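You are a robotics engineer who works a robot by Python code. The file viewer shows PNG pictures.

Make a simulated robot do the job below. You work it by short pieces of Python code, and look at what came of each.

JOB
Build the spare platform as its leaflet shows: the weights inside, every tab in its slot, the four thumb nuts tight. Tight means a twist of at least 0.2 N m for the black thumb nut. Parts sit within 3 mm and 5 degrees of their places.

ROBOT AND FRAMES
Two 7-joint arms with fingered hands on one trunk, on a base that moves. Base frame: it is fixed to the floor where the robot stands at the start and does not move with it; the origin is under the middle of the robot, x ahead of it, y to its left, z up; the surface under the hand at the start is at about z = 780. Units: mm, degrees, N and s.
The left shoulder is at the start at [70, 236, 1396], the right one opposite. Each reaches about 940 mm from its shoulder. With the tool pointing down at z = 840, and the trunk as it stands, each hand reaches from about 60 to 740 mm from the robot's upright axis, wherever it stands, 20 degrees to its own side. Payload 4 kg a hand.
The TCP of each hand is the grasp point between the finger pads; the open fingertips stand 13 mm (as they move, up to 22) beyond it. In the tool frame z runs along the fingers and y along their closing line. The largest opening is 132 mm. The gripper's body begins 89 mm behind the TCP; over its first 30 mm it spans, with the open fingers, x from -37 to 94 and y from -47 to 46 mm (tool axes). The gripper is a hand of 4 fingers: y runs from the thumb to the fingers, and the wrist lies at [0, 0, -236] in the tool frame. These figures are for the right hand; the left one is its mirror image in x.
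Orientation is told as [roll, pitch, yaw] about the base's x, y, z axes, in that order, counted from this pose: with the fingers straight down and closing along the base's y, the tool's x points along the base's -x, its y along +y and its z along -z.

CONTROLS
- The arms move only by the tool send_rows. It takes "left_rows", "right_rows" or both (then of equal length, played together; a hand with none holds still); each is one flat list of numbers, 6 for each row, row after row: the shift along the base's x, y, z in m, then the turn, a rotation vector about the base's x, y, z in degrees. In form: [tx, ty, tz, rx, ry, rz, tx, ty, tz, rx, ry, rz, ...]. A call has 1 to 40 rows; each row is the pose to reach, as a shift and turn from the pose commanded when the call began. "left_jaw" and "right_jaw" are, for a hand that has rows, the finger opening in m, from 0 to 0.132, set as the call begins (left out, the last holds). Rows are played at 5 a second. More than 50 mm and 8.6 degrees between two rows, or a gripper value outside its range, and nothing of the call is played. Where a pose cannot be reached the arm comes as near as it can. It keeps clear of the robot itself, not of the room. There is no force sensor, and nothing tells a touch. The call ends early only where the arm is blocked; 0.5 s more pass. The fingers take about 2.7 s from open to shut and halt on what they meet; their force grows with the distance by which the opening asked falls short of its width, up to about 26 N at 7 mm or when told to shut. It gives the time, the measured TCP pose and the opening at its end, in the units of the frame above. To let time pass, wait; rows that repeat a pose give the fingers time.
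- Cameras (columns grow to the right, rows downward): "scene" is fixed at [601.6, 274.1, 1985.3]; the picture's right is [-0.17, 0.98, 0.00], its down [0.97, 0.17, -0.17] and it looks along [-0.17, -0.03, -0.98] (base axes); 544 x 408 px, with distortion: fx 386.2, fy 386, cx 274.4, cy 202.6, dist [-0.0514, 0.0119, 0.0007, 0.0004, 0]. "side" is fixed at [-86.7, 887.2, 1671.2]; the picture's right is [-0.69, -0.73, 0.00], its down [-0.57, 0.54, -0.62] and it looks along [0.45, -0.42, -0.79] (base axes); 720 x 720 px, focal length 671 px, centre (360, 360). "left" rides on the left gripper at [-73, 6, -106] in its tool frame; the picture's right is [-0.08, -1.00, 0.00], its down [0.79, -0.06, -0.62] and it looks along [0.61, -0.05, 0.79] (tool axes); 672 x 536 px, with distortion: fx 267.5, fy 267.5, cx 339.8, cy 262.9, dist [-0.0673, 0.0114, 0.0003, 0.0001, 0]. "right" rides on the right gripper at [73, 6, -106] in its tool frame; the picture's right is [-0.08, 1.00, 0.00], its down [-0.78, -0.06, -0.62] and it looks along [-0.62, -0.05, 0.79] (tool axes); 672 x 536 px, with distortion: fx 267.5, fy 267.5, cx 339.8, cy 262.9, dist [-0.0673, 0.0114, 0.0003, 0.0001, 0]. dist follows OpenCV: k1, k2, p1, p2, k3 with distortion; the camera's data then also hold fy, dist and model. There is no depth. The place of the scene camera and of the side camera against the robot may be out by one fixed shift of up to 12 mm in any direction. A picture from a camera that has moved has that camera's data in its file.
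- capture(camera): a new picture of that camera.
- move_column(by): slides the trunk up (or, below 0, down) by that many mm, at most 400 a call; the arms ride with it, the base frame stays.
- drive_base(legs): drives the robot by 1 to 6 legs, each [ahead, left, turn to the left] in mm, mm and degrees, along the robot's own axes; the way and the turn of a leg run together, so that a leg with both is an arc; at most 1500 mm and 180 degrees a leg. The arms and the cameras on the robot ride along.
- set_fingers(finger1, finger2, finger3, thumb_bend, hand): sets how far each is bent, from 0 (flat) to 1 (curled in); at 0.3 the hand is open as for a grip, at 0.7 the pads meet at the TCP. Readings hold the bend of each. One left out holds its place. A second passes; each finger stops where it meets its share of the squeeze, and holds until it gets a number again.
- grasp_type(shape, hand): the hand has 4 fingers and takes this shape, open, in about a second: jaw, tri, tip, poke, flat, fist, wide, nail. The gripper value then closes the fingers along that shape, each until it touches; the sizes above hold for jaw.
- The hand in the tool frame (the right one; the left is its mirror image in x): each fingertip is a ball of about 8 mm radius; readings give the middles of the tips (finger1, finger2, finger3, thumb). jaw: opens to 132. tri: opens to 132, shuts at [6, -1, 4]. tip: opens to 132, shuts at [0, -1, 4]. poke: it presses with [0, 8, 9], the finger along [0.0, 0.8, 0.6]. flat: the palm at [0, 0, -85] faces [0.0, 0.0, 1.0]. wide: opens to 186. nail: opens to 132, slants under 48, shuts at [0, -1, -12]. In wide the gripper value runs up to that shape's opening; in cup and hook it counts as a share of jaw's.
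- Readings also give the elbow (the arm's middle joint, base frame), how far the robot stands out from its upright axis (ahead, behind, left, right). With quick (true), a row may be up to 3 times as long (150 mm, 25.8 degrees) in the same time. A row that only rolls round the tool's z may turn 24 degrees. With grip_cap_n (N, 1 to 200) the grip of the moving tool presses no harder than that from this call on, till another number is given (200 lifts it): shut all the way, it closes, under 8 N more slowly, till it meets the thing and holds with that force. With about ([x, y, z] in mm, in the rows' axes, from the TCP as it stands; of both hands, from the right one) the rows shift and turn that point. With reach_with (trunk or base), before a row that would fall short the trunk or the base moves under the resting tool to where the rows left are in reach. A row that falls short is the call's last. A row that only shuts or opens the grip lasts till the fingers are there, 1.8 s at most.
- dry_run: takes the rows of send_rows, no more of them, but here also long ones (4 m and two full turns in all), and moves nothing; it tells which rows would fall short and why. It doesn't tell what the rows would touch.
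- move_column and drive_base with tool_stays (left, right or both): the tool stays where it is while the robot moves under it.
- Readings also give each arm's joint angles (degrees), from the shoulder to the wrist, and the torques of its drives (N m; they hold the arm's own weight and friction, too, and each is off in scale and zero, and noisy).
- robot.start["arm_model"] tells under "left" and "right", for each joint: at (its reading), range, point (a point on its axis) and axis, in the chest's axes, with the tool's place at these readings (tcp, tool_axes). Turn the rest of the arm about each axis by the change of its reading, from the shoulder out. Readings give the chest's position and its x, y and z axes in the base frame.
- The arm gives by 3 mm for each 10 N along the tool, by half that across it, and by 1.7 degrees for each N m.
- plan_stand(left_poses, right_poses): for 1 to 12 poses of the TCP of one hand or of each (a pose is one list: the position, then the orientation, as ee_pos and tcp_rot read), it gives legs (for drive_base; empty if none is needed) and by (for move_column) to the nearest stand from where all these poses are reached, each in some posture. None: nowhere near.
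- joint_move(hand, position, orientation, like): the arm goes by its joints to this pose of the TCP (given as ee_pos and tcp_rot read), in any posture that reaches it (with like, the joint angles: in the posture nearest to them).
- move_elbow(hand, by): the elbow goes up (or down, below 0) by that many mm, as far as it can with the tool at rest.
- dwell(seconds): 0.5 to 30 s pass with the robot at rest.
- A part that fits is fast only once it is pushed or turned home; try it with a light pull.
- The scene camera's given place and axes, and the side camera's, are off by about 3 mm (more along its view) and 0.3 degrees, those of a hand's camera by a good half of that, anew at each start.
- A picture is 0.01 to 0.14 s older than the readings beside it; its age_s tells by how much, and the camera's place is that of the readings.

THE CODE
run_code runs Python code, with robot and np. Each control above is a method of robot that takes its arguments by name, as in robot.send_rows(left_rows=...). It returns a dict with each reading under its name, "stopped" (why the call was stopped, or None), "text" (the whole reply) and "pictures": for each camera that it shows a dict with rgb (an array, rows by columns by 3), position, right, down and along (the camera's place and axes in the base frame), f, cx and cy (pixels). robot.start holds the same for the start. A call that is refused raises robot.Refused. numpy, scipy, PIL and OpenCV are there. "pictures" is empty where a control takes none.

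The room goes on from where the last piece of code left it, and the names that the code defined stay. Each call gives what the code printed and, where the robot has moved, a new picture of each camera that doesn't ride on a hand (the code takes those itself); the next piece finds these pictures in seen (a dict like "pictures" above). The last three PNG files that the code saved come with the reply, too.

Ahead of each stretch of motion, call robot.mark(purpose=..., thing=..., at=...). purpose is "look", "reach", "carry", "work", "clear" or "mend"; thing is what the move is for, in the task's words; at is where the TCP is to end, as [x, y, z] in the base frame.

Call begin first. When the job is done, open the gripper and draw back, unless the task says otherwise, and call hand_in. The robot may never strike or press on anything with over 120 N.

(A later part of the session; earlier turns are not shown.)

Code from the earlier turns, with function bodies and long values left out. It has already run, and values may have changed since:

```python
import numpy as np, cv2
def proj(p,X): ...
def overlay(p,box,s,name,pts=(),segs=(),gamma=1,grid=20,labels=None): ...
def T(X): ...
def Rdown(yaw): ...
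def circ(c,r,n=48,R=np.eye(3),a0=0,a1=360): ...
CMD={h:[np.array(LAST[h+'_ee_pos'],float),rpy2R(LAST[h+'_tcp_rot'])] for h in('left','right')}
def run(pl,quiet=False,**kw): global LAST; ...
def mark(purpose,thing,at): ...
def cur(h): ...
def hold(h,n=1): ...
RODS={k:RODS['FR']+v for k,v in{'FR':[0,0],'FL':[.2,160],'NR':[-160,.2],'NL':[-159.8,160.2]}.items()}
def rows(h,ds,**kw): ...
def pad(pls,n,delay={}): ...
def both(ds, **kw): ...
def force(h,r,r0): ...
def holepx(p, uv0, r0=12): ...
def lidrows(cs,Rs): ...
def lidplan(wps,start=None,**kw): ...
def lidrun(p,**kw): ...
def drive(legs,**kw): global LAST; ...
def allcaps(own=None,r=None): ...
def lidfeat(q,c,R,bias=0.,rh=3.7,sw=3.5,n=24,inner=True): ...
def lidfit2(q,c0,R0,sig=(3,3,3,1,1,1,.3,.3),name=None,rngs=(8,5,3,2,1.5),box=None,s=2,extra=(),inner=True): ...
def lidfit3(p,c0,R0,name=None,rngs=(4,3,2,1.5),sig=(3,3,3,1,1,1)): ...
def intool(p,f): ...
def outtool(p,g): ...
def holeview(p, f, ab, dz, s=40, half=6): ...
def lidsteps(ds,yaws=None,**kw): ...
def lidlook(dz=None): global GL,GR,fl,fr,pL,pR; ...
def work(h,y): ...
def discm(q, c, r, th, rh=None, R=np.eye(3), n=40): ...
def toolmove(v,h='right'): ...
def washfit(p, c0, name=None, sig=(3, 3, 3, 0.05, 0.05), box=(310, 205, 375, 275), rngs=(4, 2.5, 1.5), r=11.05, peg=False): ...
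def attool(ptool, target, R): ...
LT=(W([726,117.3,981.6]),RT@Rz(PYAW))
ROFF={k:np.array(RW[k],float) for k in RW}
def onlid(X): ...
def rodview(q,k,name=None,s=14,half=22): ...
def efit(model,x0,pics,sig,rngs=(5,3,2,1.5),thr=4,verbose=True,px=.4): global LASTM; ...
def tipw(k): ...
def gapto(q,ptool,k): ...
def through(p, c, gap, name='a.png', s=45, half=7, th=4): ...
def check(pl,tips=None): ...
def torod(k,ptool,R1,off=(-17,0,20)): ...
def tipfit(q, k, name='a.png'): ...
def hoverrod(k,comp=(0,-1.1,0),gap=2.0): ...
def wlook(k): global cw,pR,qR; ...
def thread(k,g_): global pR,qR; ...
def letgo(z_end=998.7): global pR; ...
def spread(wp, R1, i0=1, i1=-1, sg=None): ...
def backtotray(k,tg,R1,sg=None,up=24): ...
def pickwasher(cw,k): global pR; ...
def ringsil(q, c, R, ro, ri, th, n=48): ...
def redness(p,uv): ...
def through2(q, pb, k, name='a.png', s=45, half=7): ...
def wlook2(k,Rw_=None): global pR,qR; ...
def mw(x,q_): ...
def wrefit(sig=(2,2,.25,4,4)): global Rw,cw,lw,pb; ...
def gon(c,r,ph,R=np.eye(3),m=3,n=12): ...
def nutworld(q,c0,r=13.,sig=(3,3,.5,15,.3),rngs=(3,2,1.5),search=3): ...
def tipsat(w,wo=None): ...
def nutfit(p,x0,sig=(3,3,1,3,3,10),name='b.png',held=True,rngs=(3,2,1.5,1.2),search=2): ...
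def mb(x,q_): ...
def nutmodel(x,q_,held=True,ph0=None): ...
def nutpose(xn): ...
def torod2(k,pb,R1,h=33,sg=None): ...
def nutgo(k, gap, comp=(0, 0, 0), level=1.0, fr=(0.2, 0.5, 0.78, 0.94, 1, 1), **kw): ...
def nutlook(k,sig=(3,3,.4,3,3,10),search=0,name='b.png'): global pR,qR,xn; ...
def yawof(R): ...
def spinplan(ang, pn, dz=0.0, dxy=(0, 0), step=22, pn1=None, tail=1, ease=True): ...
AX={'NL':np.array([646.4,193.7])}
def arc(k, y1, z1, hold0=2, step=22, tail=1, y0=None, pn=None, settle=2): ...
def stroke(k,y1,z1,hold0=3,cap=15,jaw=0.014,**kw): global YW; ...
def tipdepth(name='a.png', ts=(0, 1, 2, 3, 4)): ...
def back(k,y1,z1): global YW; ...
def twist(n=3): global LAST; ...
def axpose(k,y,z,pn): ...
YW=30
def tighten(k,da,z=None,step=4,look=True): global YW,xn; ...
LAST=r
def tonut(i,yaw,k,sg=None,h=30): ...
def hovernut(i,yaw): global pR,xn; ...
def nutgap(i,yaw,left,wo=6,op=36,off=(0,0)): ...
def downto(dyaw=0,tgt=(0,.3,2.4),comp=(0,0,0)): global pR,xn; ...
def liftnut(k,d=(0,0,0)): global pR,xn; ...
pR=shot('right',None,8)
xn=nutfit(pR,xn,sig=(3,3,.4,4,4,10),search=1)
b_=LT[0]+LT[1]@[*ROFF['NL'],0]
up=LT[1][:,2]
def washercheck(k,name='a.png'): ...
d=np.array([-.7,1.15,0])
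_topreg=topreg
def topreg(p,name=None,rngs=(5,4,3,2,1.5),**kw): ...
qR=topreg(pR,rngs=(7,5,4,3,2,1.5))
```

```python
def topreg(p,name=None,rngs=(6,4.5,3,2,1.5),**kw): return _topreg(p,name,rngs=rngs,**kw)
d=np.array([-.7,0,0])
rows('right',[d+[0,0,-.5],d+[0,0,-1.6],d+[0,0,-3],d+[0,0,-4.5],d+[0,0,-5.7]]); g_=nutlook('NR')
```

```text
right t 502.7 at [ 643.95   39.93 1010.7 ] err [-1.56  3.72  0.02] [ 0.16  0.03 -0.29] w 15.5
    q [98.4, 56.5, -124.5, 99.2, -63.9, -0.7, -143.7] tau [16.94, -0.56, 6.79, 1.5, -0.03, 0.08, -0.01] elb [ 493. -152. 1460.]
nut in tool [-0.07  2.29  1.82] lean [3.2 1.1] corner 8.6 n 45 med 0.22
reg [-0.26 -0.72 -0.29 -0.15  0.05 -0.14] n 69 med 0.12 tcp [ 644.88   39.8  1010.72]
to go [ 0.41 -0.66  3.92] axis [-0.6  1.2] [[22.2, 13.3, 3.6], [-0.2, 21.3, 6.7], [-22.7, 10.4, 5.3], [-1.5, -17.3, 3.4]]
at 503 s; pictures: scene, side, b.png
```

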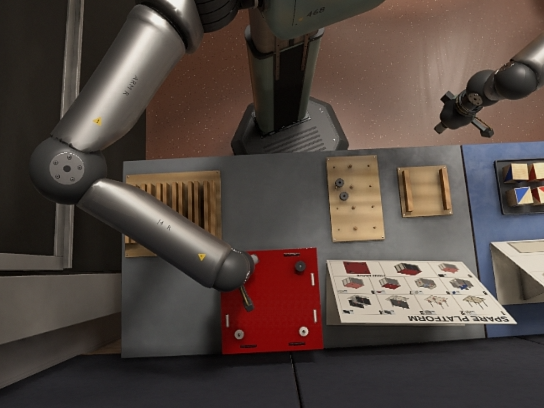

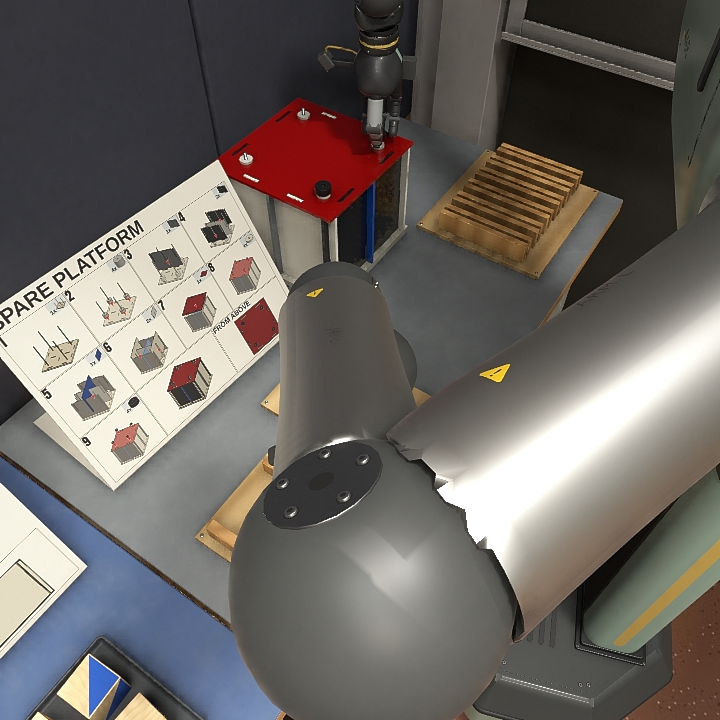

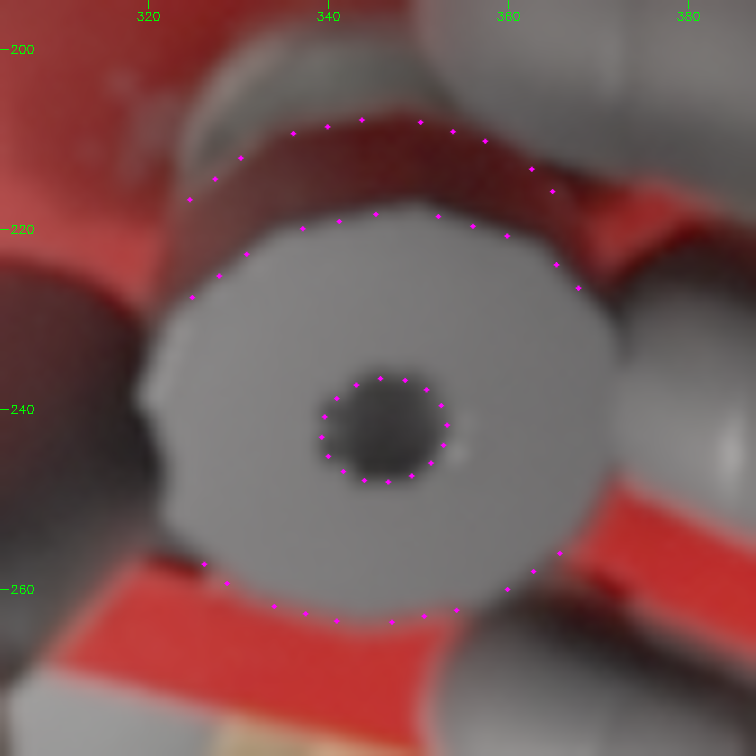

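```python
d=np.array([.2,-.4,0])
rows('right',[d+[0,0,-1.5],d+[0,0,-3.2],d+[0,0,-4.8],d+[0,0,-6]]); g_=nutlook('NR'); tipdepth('a.png',ts=(3,4,5,6)); print(T(tipw('NR')),cur('right'))
```

```text
right t 504.0 at [ 643.86   39.54 1005.9 ] err [-1.85  3.73  1.22] [ 0.16  0.03 -0.19] w 15.1
    q [97.7, 56.3, -124.6, 98.7, -63.2, -0.9, -144.0] tau [16.01, -0.11, 6.41, 1.22, -0.03, -0.35, 0.06] elb [ 496. -151. 1457.]
nut in tool [-0.72  2.25  1.64] lean [1.8 1.6] corner 8.6 n 45 med 0.16
reg [ 0.14 -0.61  0.27 -0.21  0.01 -0.2 ] n 66 med 0.11 tcp [ 644.65   39.54 1005.59]
to go [0.97 0.09 8.86] axis [0.6 0.2] [[23.4, 12.1, 3.6], [-0.4, 20.2, 6.2], [-22.7, 9.8, 4.2], [-0.4, -16.7, 4.0]]
[646.03  37.27 998.9 ] [ 645.71   35.8  1004.68]
at 504 s; pictures: scene, side, b.png, a.png
```

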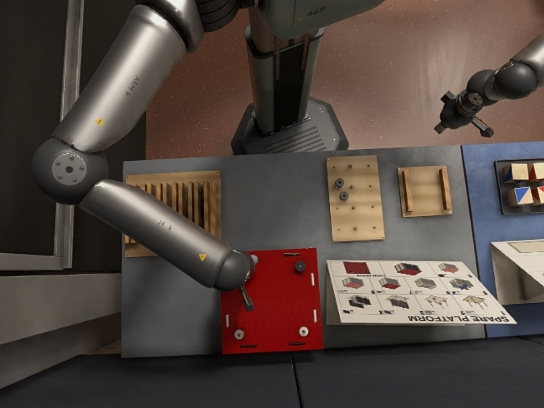

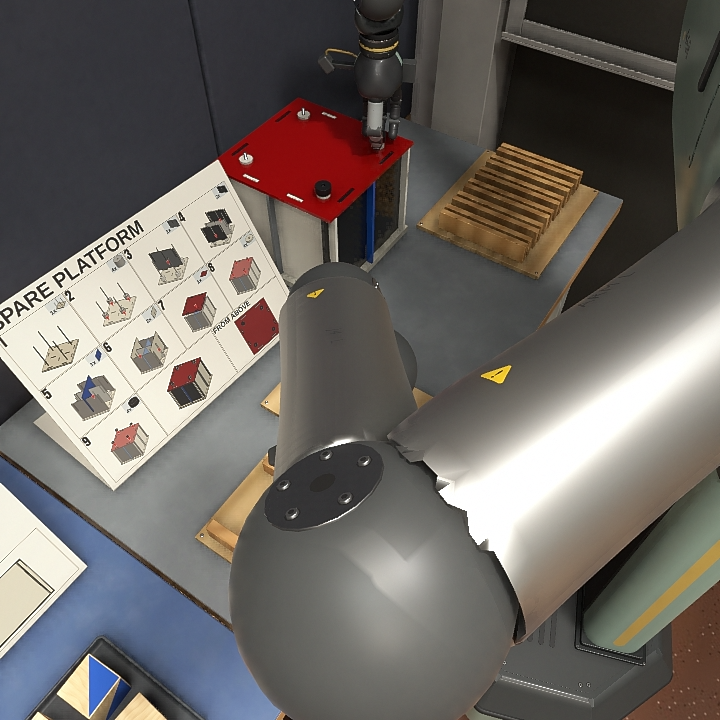

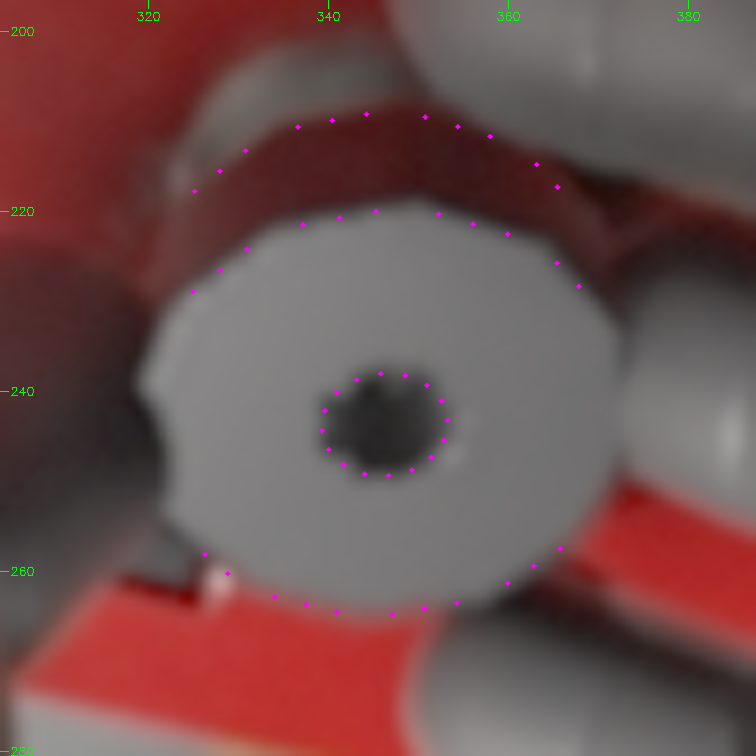

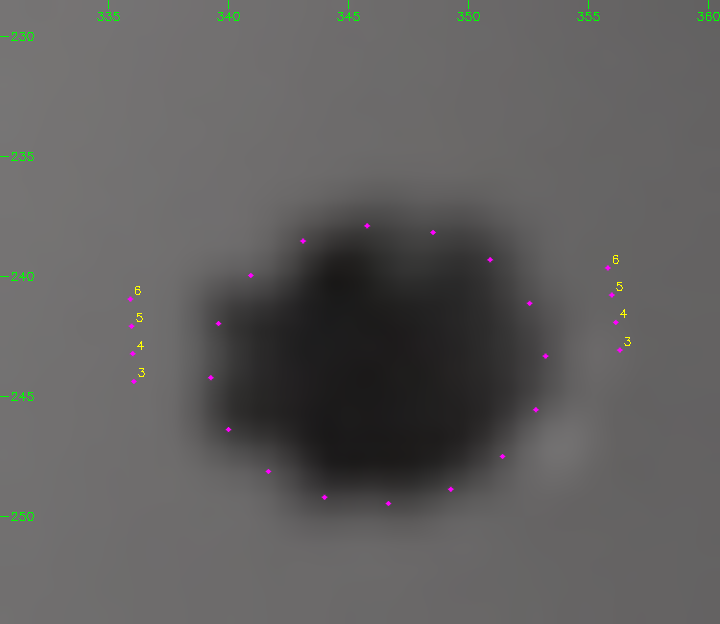

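```python
def firststroke(k,y1,dz=-.6,pn1=None):
    global YW
    Rw,pb=nutpose(xn); pn=xn[:3]+Rw@[0,0,3]+[.8,0,0]; y0=yawof(CMD['right'][1]); y0=y0+360 if y0<y1+30 else y0
    c=T(CMD['right'][0]+CMD['right'][1]@pn); dxy=AX[k]-c[:2]; print('axis now',c,'shift',dxy,'turn',y0-y1)
    pn1=np.array([.7,1.2,pn[2]]) if pn1 is None else pn1
    mark('work','black thumb nut',np.r_[RODS[k],1001])
    r=run(spinplan(y0-y1,pn,dz=dz,dxy=dxy,pn1=pn1,tail=0,step=22)); YW=y1; return y0-y1
AX['NR']=np.array([646.3,33.8]); TURN=firststroke('NR',-108)
g_=nutlook('NR',search=2,sig=(3,3,.8,1,1,10)); tipdepth('a.png',ts=(2,3,4,5))
```

```text
axis now [ 646.75   33.75 1000.11] shift [-0.45  0.05] turn 313.0168647924492
right t 507.9 at [ 643.42   36.25 1004.  ] err [-1.52  2.75 -0.15] [-0.09  0.03 -0.5 ] w 15.6
    q [74.6, 61.7, -91.9, 96.2, -75.3, -9.0, 161.7] tau [14.82, 6.03, 6.91, 2.22, 0.09, -0.19, 0.01] elb [ 469. -179. 1395.]
nut in tool [-0.21  1.96  1.11] lean [0.7 0.7] corner 7.4 n 44 med 0.28
reg [ 0.35 -0.41 -0.12  0.02  0.06 -0.09] n 65 med 0.33 tcp [ 643.9    37.68 1004.47]
to go [0.46 0.22 9.54] axis [-0.5  0.8] [[23.2, 11.4, 3.4], [0.6, 20.2, 5.1], [-23.4, 9.6, 4.0], [-0.4, -16.7, 4.0]]
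at 508 s; pictures: scene, side, b.png, a.png
```

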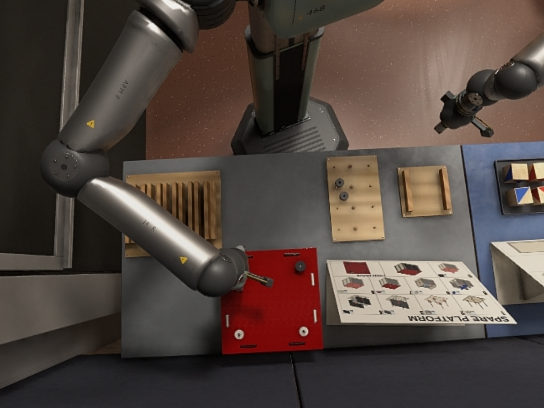

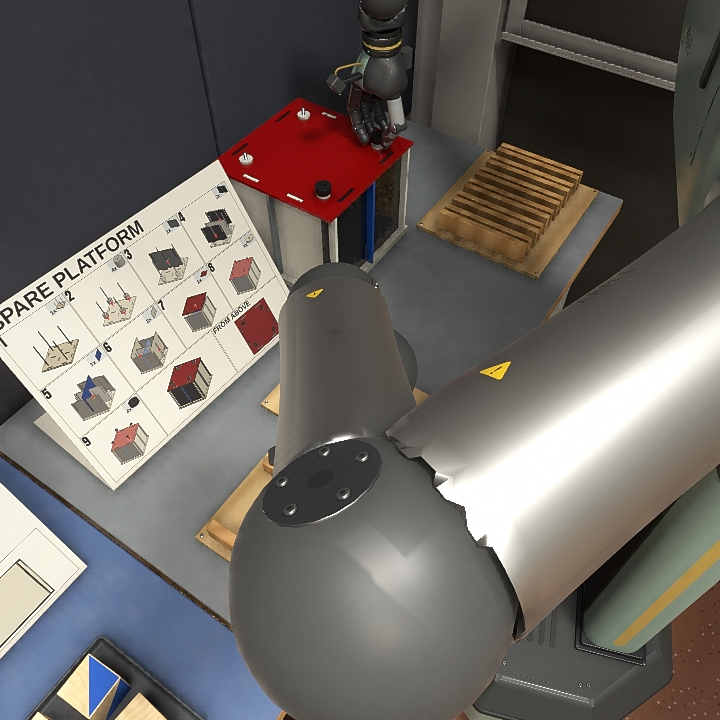

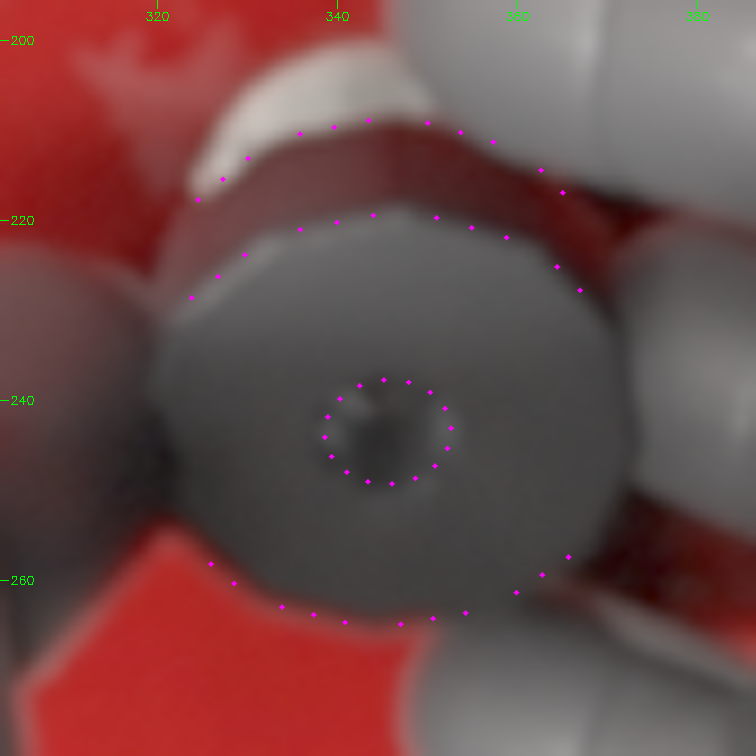

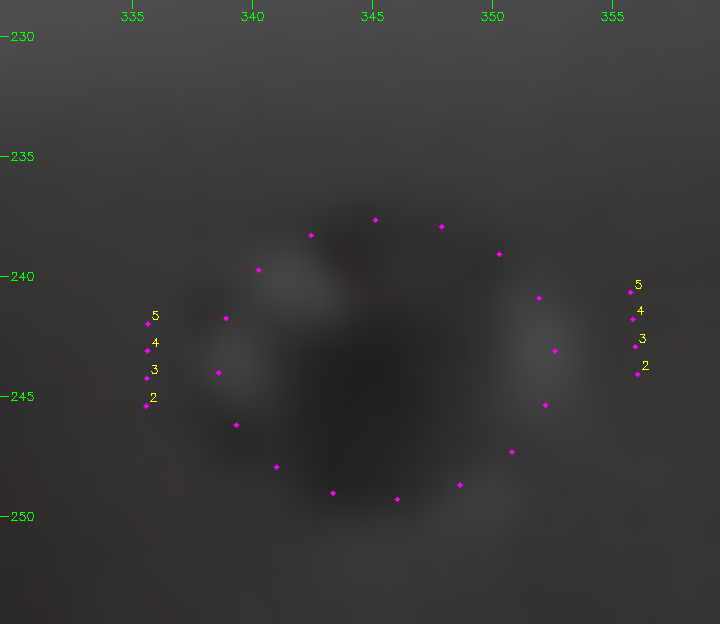

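```python
PN=np.array([.7,1.0,4.4])
def cycle(k,ya,yb,z0,z1,nm='a.png'):
    global xn,TURN
    back(k,ya,z0); xn=np.r_[0,.8,-.5,0,0,xn[5]]; g=nutlook(k,search=2,sig=(3,3,.8,.5,.5,10),name=None); tipdepth(nm,ts=(1,2,3,4))
    if np.abs(xn[:2]-[0,.8]).max()>3: print('off centre'); return False
    stroke(k,yb,z1,step=23.5,tail=0); TURN+=ya-yb; print('turned',TURN)
    e=T(np.array(LAST['right_ee_pos'])-CMD['right'][0])-[-1.3,3.3,0]
    return not LAST['stopped'] and LAST['right_joint torques'][6]<.15 and np.linalg.norm(e[:2])<3.2
for z,nm in((1003.4,'a.png'),(1002.5,'b.png'),(1001.7,'c.png')):
    if not cycle('NR',212,-108,z,z-.9,nm): break
```

```text
nut in tool [-0.29  0.67  0.12] lean [-0.2  0.6] corner 27.1 n 47 med 0.25
reg [ 0.11  0.07  0.58 -0.17  0.01 -0.16] n 75 med 0.13 tcp [ 645.05   38.01 1003.69]
to go [0.81 0.06 9.33] axis [ 0.3 -0.3] [[23.7, 25.3, 4.9], [0.3, 26.9, 5.5], [-22.7, 24.9, 5.4], [-0.2, -27.8, 2.4]]
right t 517.7 at [ 643.15   37.75 1003.  ] err [-1.99  4.31  0.5 ] [-0.07  0.44 -0.3 ] w 18.3
    q [74.3, 61.6, -91.8, 96.0, -75.2, -8.8, 161.2] tau [17.84, 5.91, 8.68, 2.38, 0.38, -0.66, -0.01] elb [ 473. -172. 1394.]
turned 633.0168647924493
nut in tool [-0.15 -0.04  0.01] lean [0.  0.7] corner 14.3 n 49 med 0.17
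reg [-0.95 -0.45 -0.46 -0.17  0.07 -0.06] n 79 med 0.16 tcp [ 645.57   37.45 1003.09]
to go [ 0.53 -0.11  9.82] axis [ 0.3 -0.1] [[22.6, 25.0, 5.2], [0.1, 26.3, 5.5], [-22.9, 25.1, 4.8], [0.5, -27.0, 3.8]]
right t 527.5 at [ 644.42   37.05 1001.5 ] err [-0.71  3.61 -0.1 ] [-0.    0.32 -0.2 ] w 16.3
    q [73.6, 61.5, -91.2, 95.6, -75.2, -9.1, 160.9] tau [15.61, 5.13, 7.25, 2.19, 0.02, -0.21, -0.06] elb [ 474. -175. 1395.]
turned 953.0168647924493
nut in tool [-0.08  0.72 -0.14] lean [-0.1  0.6] corner 0.0 n 47 med 0.2
reg [-0.22 -0.81  0.77 -0.19  0.04 -0.17] n 69 med 0.15 tcp [ 644.91   37.92 1001.73]
to go [ 0.76 -0.01 11.03] axis [0.2 0. ] [[22.7, 25.1, 4.4], [-0.1, 26.0, 4.7], [-22.0, 25.1, 4.8], [-0.1, -26.7, 3.3]]
right t 537.2 at [ 644.05   37.24 1001.1 ] err [-1.08  3.79  0.3 ] [-0.09  0.03 -0.4 ] w 17.9
    q [73.5, 61.6, -91.0, 96.0, -75.3, -9.4, 161.4] tau [16.62, 5.66, 8.61, 2.13, 0.63, -0.64, -0.02] elb [ 471. -177. 1389.]
turned 1273.0168647924493
at 537 s; pictures: scene, side, a.png, b.png, c.png
```

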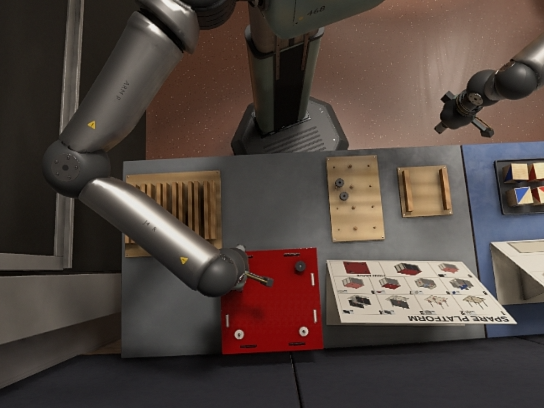

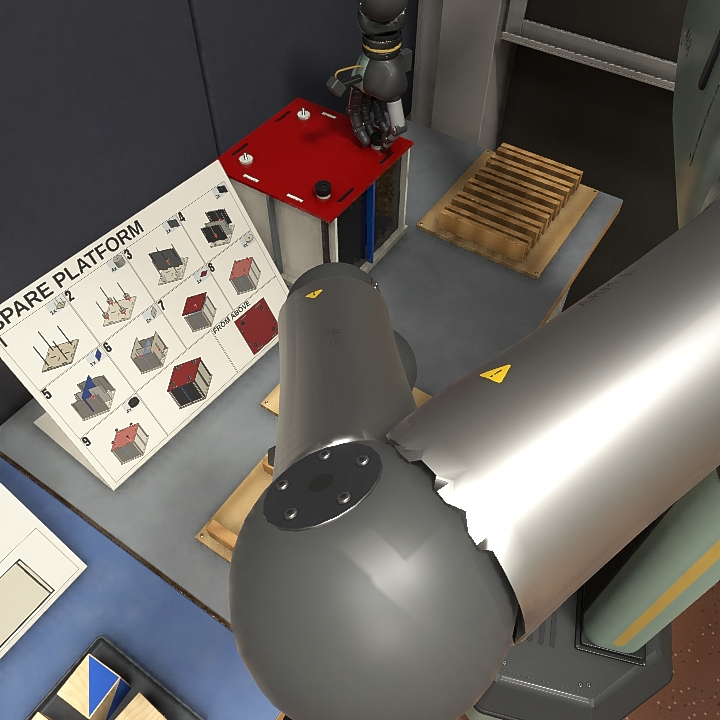

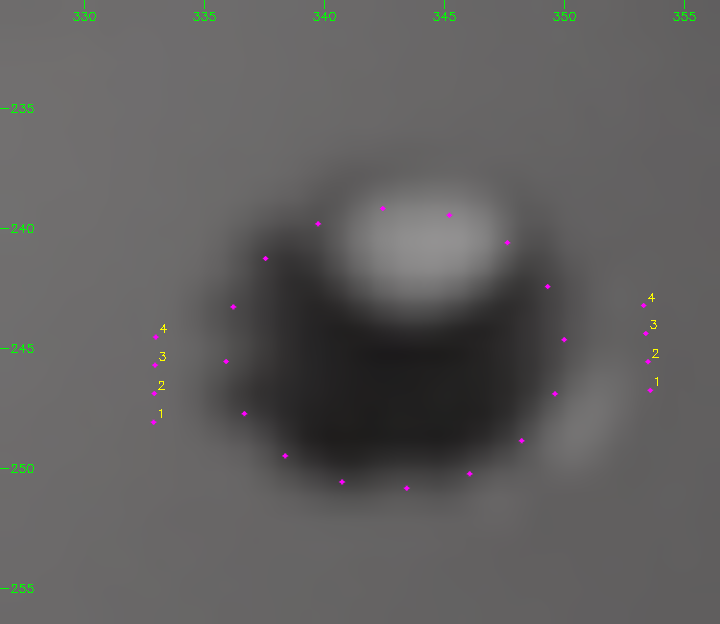

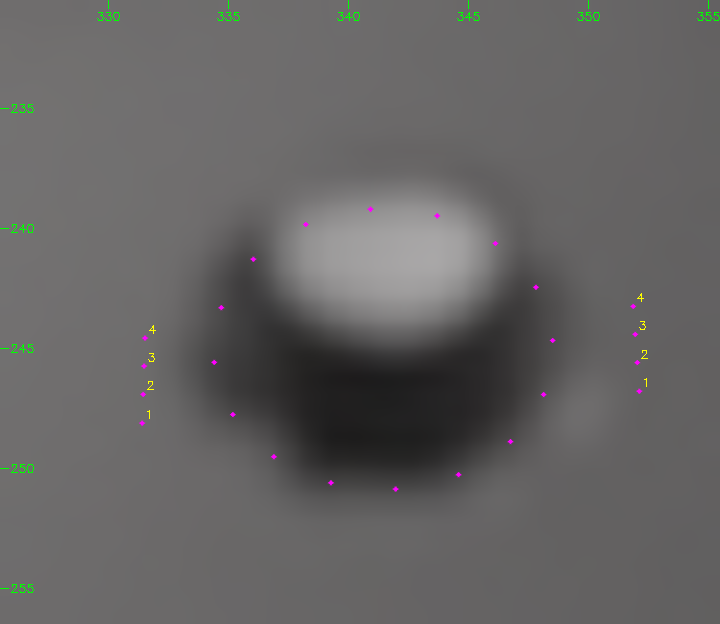

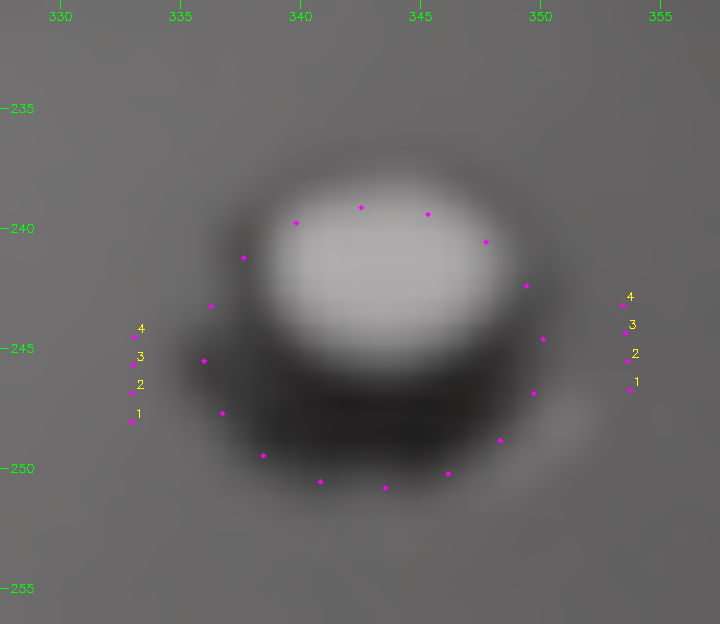

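```python
ok=cycle('NR',102,-108,1000.9,1000.3,'a.png')
def backwide(k,y1,z1,pn1,jaw=0.04):
    # let go, wind back, and end with the nut between thumb and the first two fingers
    global YW,PN
    pl=arc(k,y1-22,z1,hold0=3,tail=0,step=23.5,settle=2) if y1-YW>40 else hold('right',3); X,Rm=pl['right']; ys=np.array([y1-22+t for t in(7,14,19,22)]); fs=[.25,.55,.85,1]
    P0=PN; PN=np.array(pn1,float)
    X=np.vstack([X]+[axpose(k,y,z1,P0+(PN-P0)*f)[None] for y,f in zip(ys,fs)]); Rm=np.concatenate([Rm]+[Rdown(y)[None] for y in ys])
    r=run({'right':(X,Rm)},right_jaw=jaw); YW=y1; return r
if ok:
    backwide('NR',92,1000.6,(7.6,.8,4.4)); xn=np.r_[6.6,.6,-.3,0,0,xn[5]]; g=nutlook('NR',search=2,sig=(3,3,.8,.5,.5,10)); tipdepth('c.png',ts=(0,1,2))
```

```text
nut in tool [-0.07  0.76  0.83] lean [0.4 0.5] corner 26.8 n 48 med 0.28
reg [ 0.54 -2.18  0.25  0.18  0.43  0.05] n 186 med 0.29 tcp [ 646.59   36.58 1001.8 ]
to go [ 0.2   0.83 11.93] axis [-0.  -0.3] [[22.6, 25.4, 5.2], [-0.9, 26.6, 4.5], [-23.2, 25.2, 4.8], [-0.5, -27.5, 3.1]]
right t 545.3 at [ 643.38   36.06 1001.4 ] err [-1.76  2.61  1.1 ] [-0.1   0.03 -0.2 ] w 16.7
    q [73.2, 61.6, -90.8, 95.8, -75.1, -9.6, 160.9] tau [16.6, 6.06, 8.57, 2.13, 0.64, -0.6, 0.05] elb [ 470. -174. 1394.]
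turned 1483.0168647924493
right t 549.9 at [ 646.81   45.74 1001.1 ] err [-0.03  4.31  0.5 ] [-0.   0.1 -0.4] w 40.6
    q [84.8, 59.0, -108.1, 95.8, -67.7, -4.8, -35.8] tau [16.48, 2.4, 7.25, 2.08, -0.2, 0.1, -0.03] elb [ 486. -162. 1426.]
nut in tool [7.61 1.46 0.86] lean [0.  0.8] corner 17.6 n 42 med 0.26
reg [-0.12 -1.98 -0.38  0.23  0.45  0.06] n 181 med 0.22 tcp [ 646.72   44.87 1001.31]
to go [ 0.69  0.18 12.48] axis [-0.5 -0.5] [[22.7, 28.1, 4.7], [-0.1, 28.4, 6.0], [-22.9, 27.9, 4.5], [0.6, -30.5, 2.8]]
at 550 s; pictures: scene, side, a.png, b.png, c.png
```

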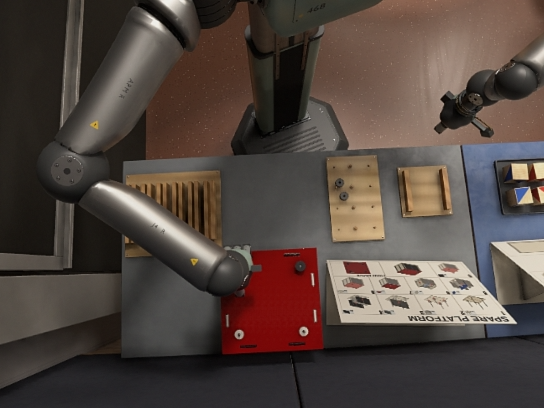

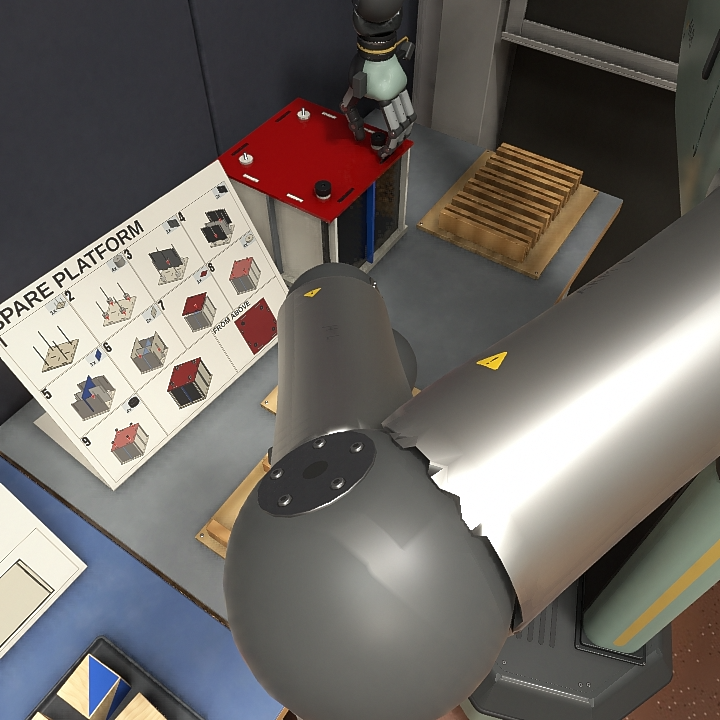

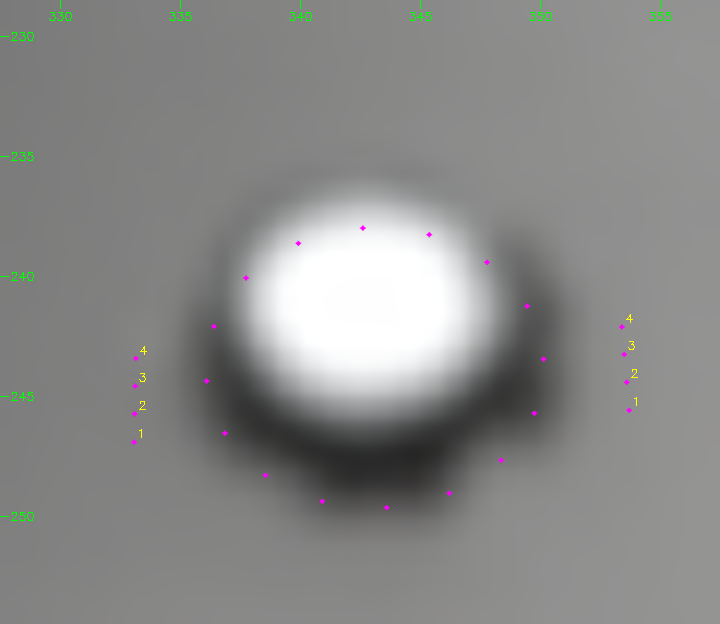

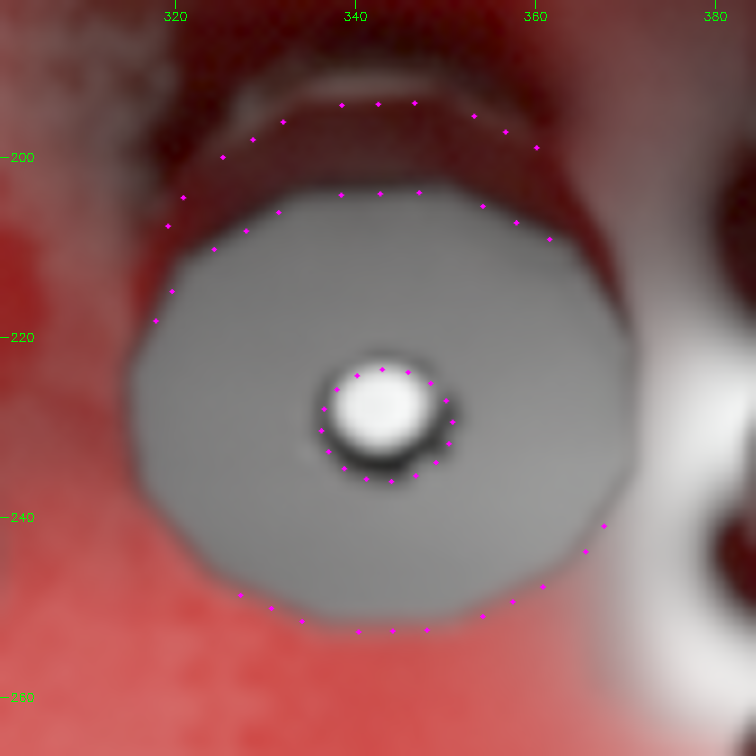

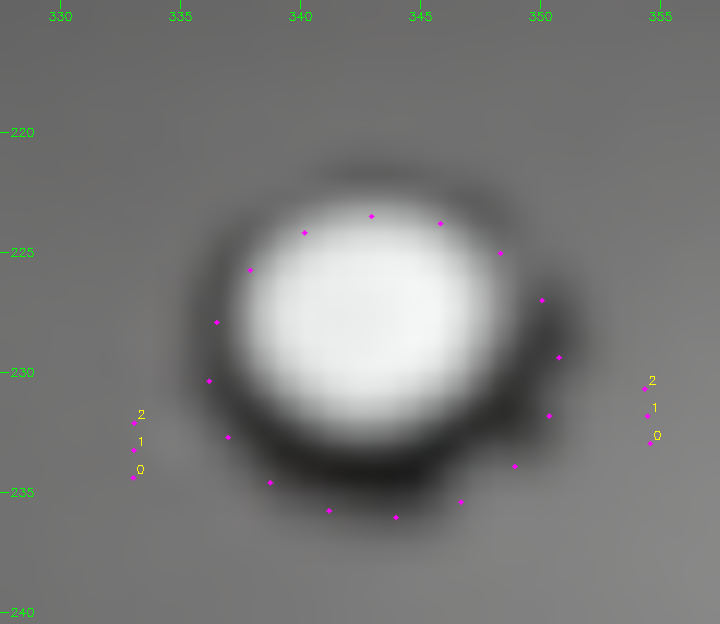

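```python
def clamp(k,z,pn,n=6):
    global PN,xn
    PN=np.array(pn,float); X=axpose(k,YW,z,PN)
    r=run({'right':(np.array([X]*n),np.array([Rdown(YW)]*n))},right_jaw=0.0,grip_cap_n=200)
    xn=np.r_[6.5,1,0,0,0,xn[5]]; nutlook(k,search=1,sig=(2,2,.5,.5,.5,10),name='a.png'); print('nut phase in the room',round((YW-xn[5])%30,1))
clamp('NR',1000.0,(6.8,.5,4.4))
tighten('NR',60,step=8.2);
```

```text
right t 551.6 at [ 646.89   44.28 1000.5 ] err [0.32 3.67 0.5 ] [ 0.09  0.3  -0.5 ] w 17.7
    q [84.7, 59.2, -108.1, 95.9, -67.7, -4.9, -35.8] tau [16.59, 3.2, 7.23, 1.79, -0.02, 0.16, -0.04] elb [ 486. -164. 1427.]
nut in tool [6.02 0.2  0.58] lean [0.4 0.7] corner 18.1 n 44 med 0.23
reg [-0.94 -1.79  0.16  0.08  0.35 -0.07] n 162 med 0.19 tcp [ 645.62   43.49 1000.9 ]
to go [ 0.5  -0.08 12.59] axis [-0.2 -0.5] [[23.4, 13.4, 5.1], [-0.2, 20.3, 5.0], [-23.0, 8.2, 5.3], [0.2, -20.9, 3.4]]
nut phase in the room 13.9
right t 553.8 at [ 652.84   39.34 1000.6 ] err [0.51 2.36 0.6 ] [ 0.11 -0.17  0.1 ] w 13.7
    q [81.6, 60.1, -102.8, 95.0, -70.0, -6.0, 21.9] tau [15.11, 2.61, 7.14, 3.62, -0.55, 0.97, 0.12] elb [ 478. -166. 1411.]
nut in tool [5.65 1.75 0.36] lean [0.4 0.4] corner 28.2 n 35 med 0.19
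reg [-0.64 -0.79 -0.26  0.21  0.17 -0.19] n 126 med 0.29 tcp [652.07  39.26 999.48]
to go [-0.28 -0.42 13.78] axis [-0.1 -0.3] [[22.3, 8.8, 3.7], [0.0, 19.0, 5.2], [-23.5, -6.6, -0.8], [-0.1, -16.0, 2.3]]
nut phase in the room 3.8
at 554 s; pictures: scene, side, a.png, b.png
```

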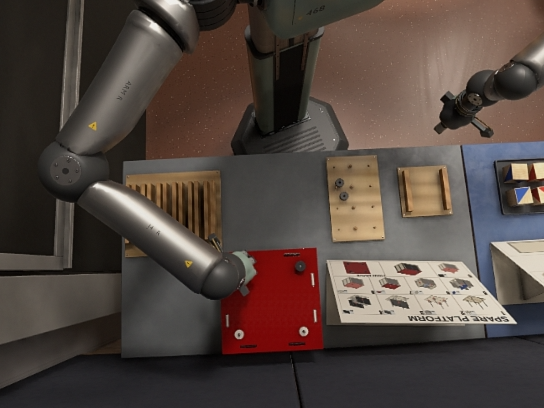

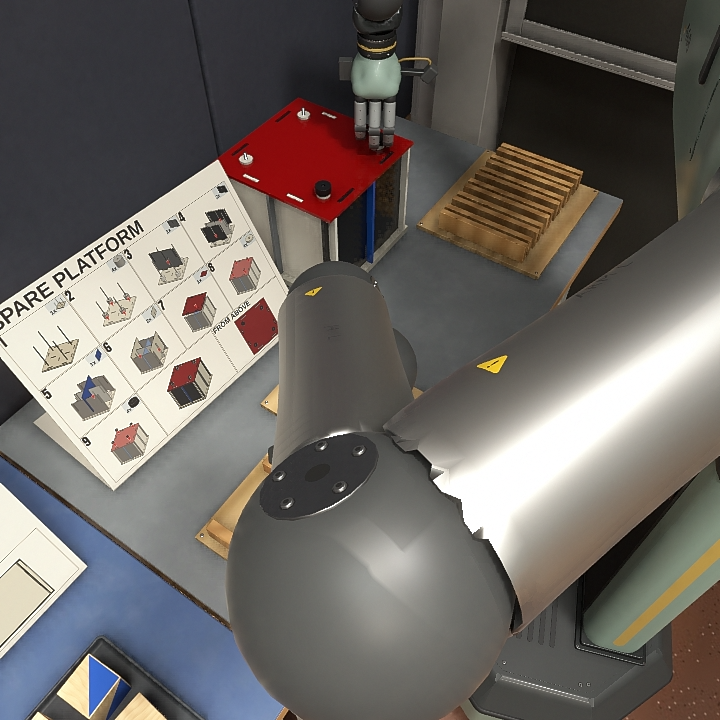

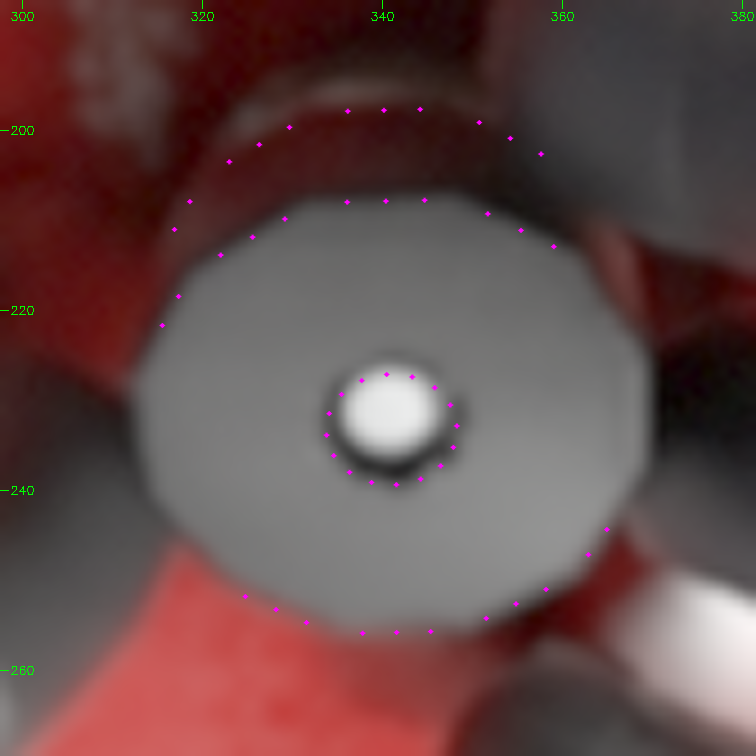

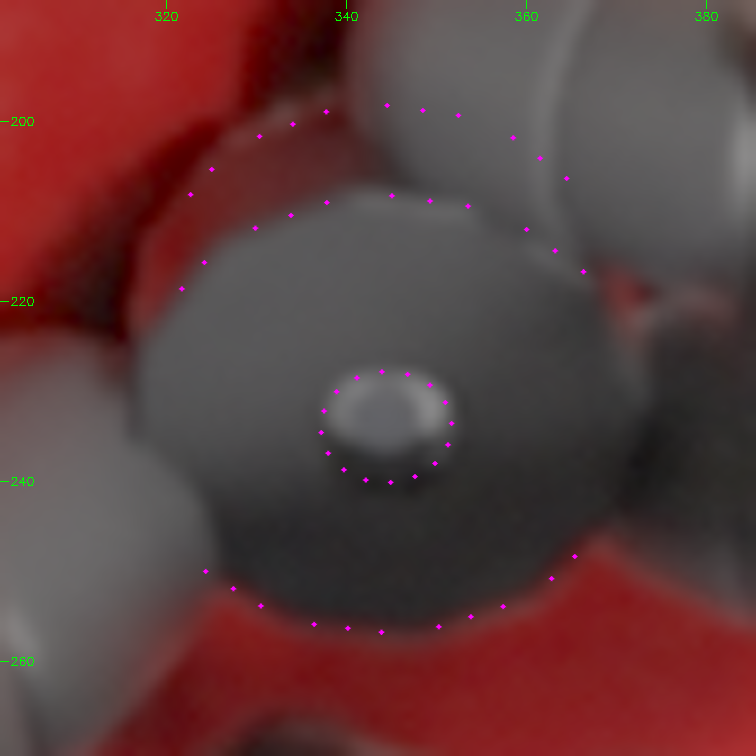

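```python
PN=np.array([6.5,1.6,4.4]); tighten('NR',35,z=1000.3,step=6); twist(2);
```

```text
right t 555.5 at [652.32  34.33 999.2 ] err [-0.39  2.47 -1.1 ] [0.21 0.19 0.3 ] w 13.4
    q [78.8, 60.7, -99.3, 94.0, -71.1, -6.6, 55.0] tau [17.88, 3.1, 9.72, 2.45, 0.88, 0.37, 0.15] elb [ 478. -168. 1410.]
nut in tool [ 5.19  2.71 -0.11] lean [ 0.5 -0.1] corner 13.8 n 39 med 0.34
reg [-1.24 -0.89  0.31  0.11  0.09 -0.04] n 143 med 0.23 tcp [651.42  34.21 999.33]
to go [-0.28  0.15 13.42] axis [-0.2 -0.2] [[22.8, 7.3, 3.5], [0.0, 19.0, 5.2], [-23.5, -6.6, -0.8], [0.6, -15.1, 1.2]]
nut phase in the room 13.2
tau5-7 [1.05 0.32 0.19] [0.15 0.2  0.21]
at 556 s; pictures: scene, side, b.png
```

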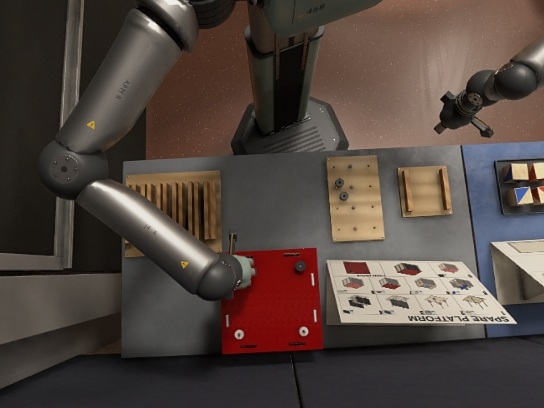

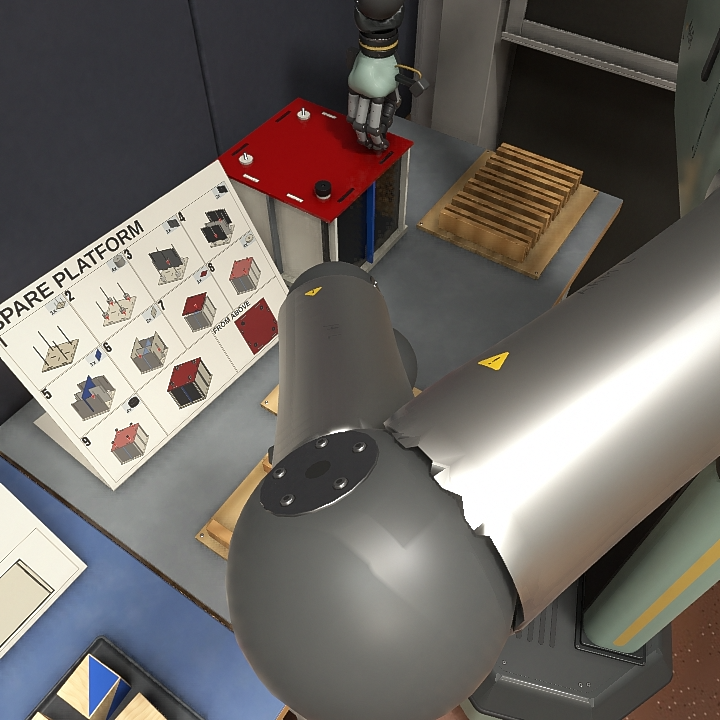

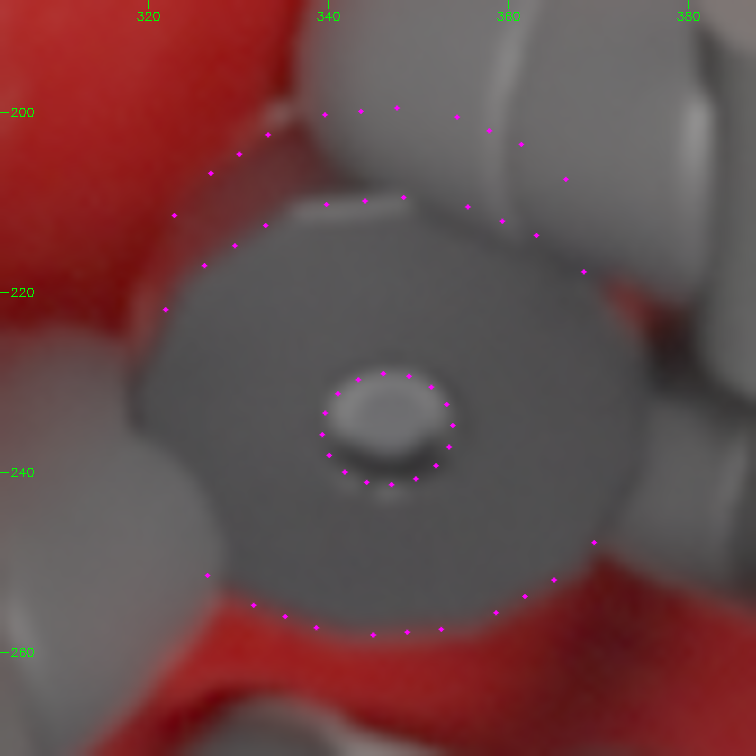

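```python
PN=np.array([6.2,2.8,4.4]); tighten('NR',30,z=1000.3,step=6); twist(2);
```

```text
right t 558.4 at [649.17  30.84 999.1 ] err [-0.81  2.77 -1.2 ] [-0.05 -0.08  0.4 ] w 12.3
    q [75.7, 61.5, -95.1, 94.6, -72.8, -8.2, 84.5] tau [16.91, 3.83, 9.09, 2.97, 1.1, 0.48, 0.26] elb [ 475. -176. 1402.]
nut in tool [ 5.25  3.38 -0.39] lean [ 0.4 -0.4] corner 6.9 n 43 med 0.24
reg [-1.49 -0.27  0.53  0.02  0.07 -0.02] n 97 med 0.21 tcp [648.03  31.5  999.83]
to go [ 0.57  0.23 12.68] axis [ 0.1 -0.6] [[22.9, 7.2, 4.3], [0.0, 19.7, 5.3], [-23.5, -6.6, -0.8], [0.6, -15.1, 1.2]]
nut phase in the room 20.1
tau5-7 [1.   0.45 0.28] [0.26 0.34 0.23]
at 559 s; pictures: scene, side, b.png
```

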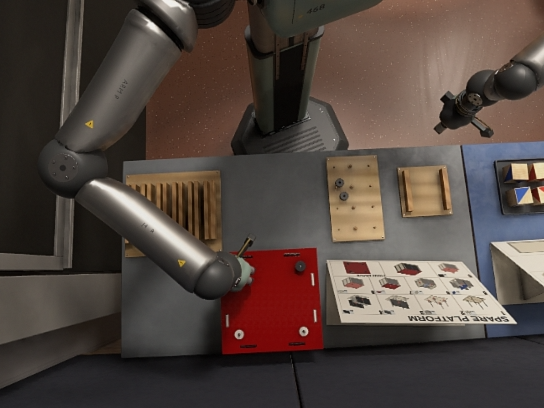

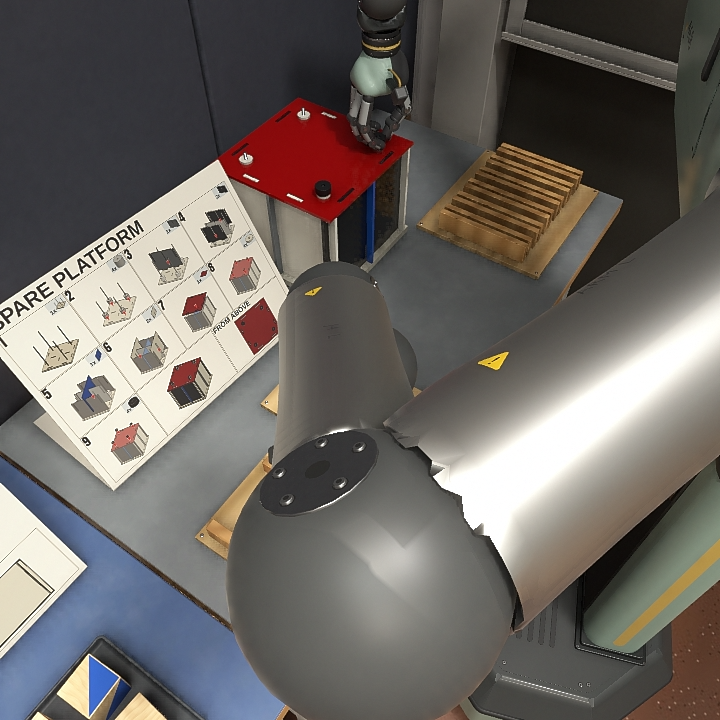

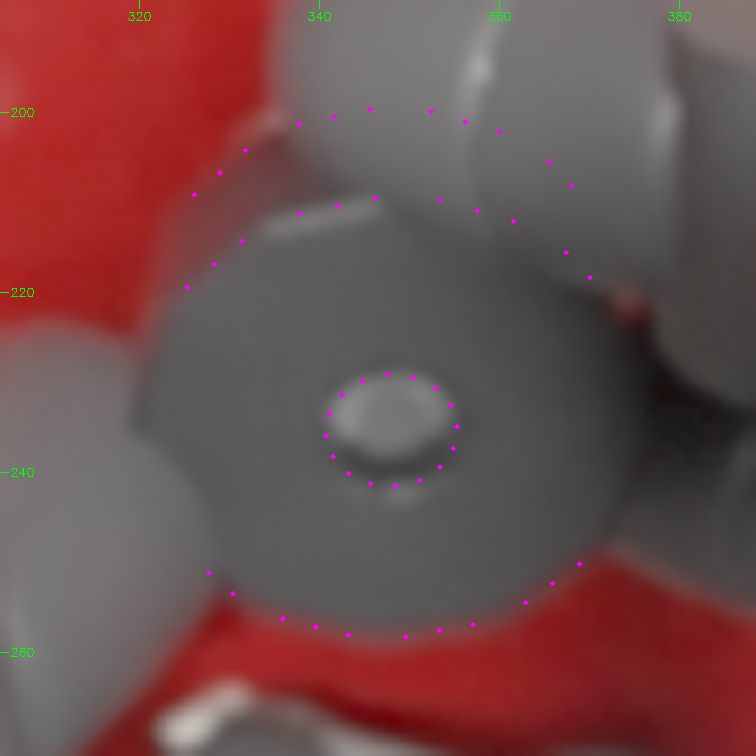

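```python
PN=np.array([6.2,3.4,4.4]); tighten('NR',20,z=1000.3,step=5); twist(2);
```

```text
right t 560.7 at [645.7   29.58 998.7 ] err [-1.62  2.78 -1.6 ] [-0.26  0.18  0.2 ] w 12.2
    q [76.2, 61.8, -95.5, 95.4, -73.0, -8.3, 105.1] tau [17.6, 3.46, 9.33, 2.11, 1.05, -0.13, 0.31] elb [ 470. -175. 1403.]
nut in tool [ 5.    4.33 -0.55] lean [ 0.4 -0.5] corner 28.1 n 39 med 0.22
reg [-0.73 -0.6   0.44  0.05 -0.03  0.26] n 70 med 0.27 tcp [645.59  30.66 999.65]
to go [ 0.07  0.2  12.73] axis [-0.1 -0.8] [[23.2, 5.8, 4.9], [0.0, 21.0, 4.7], [-23.5, -6.6, -0.8], [0.6, -15.1, 1.2]]
nut phase in the room 8.9
tau5-7 [ 1.14 -0.08  0.31] [0.31 0.32 0.3 ]
at 562 s; pictures: scene, side, b.png
```

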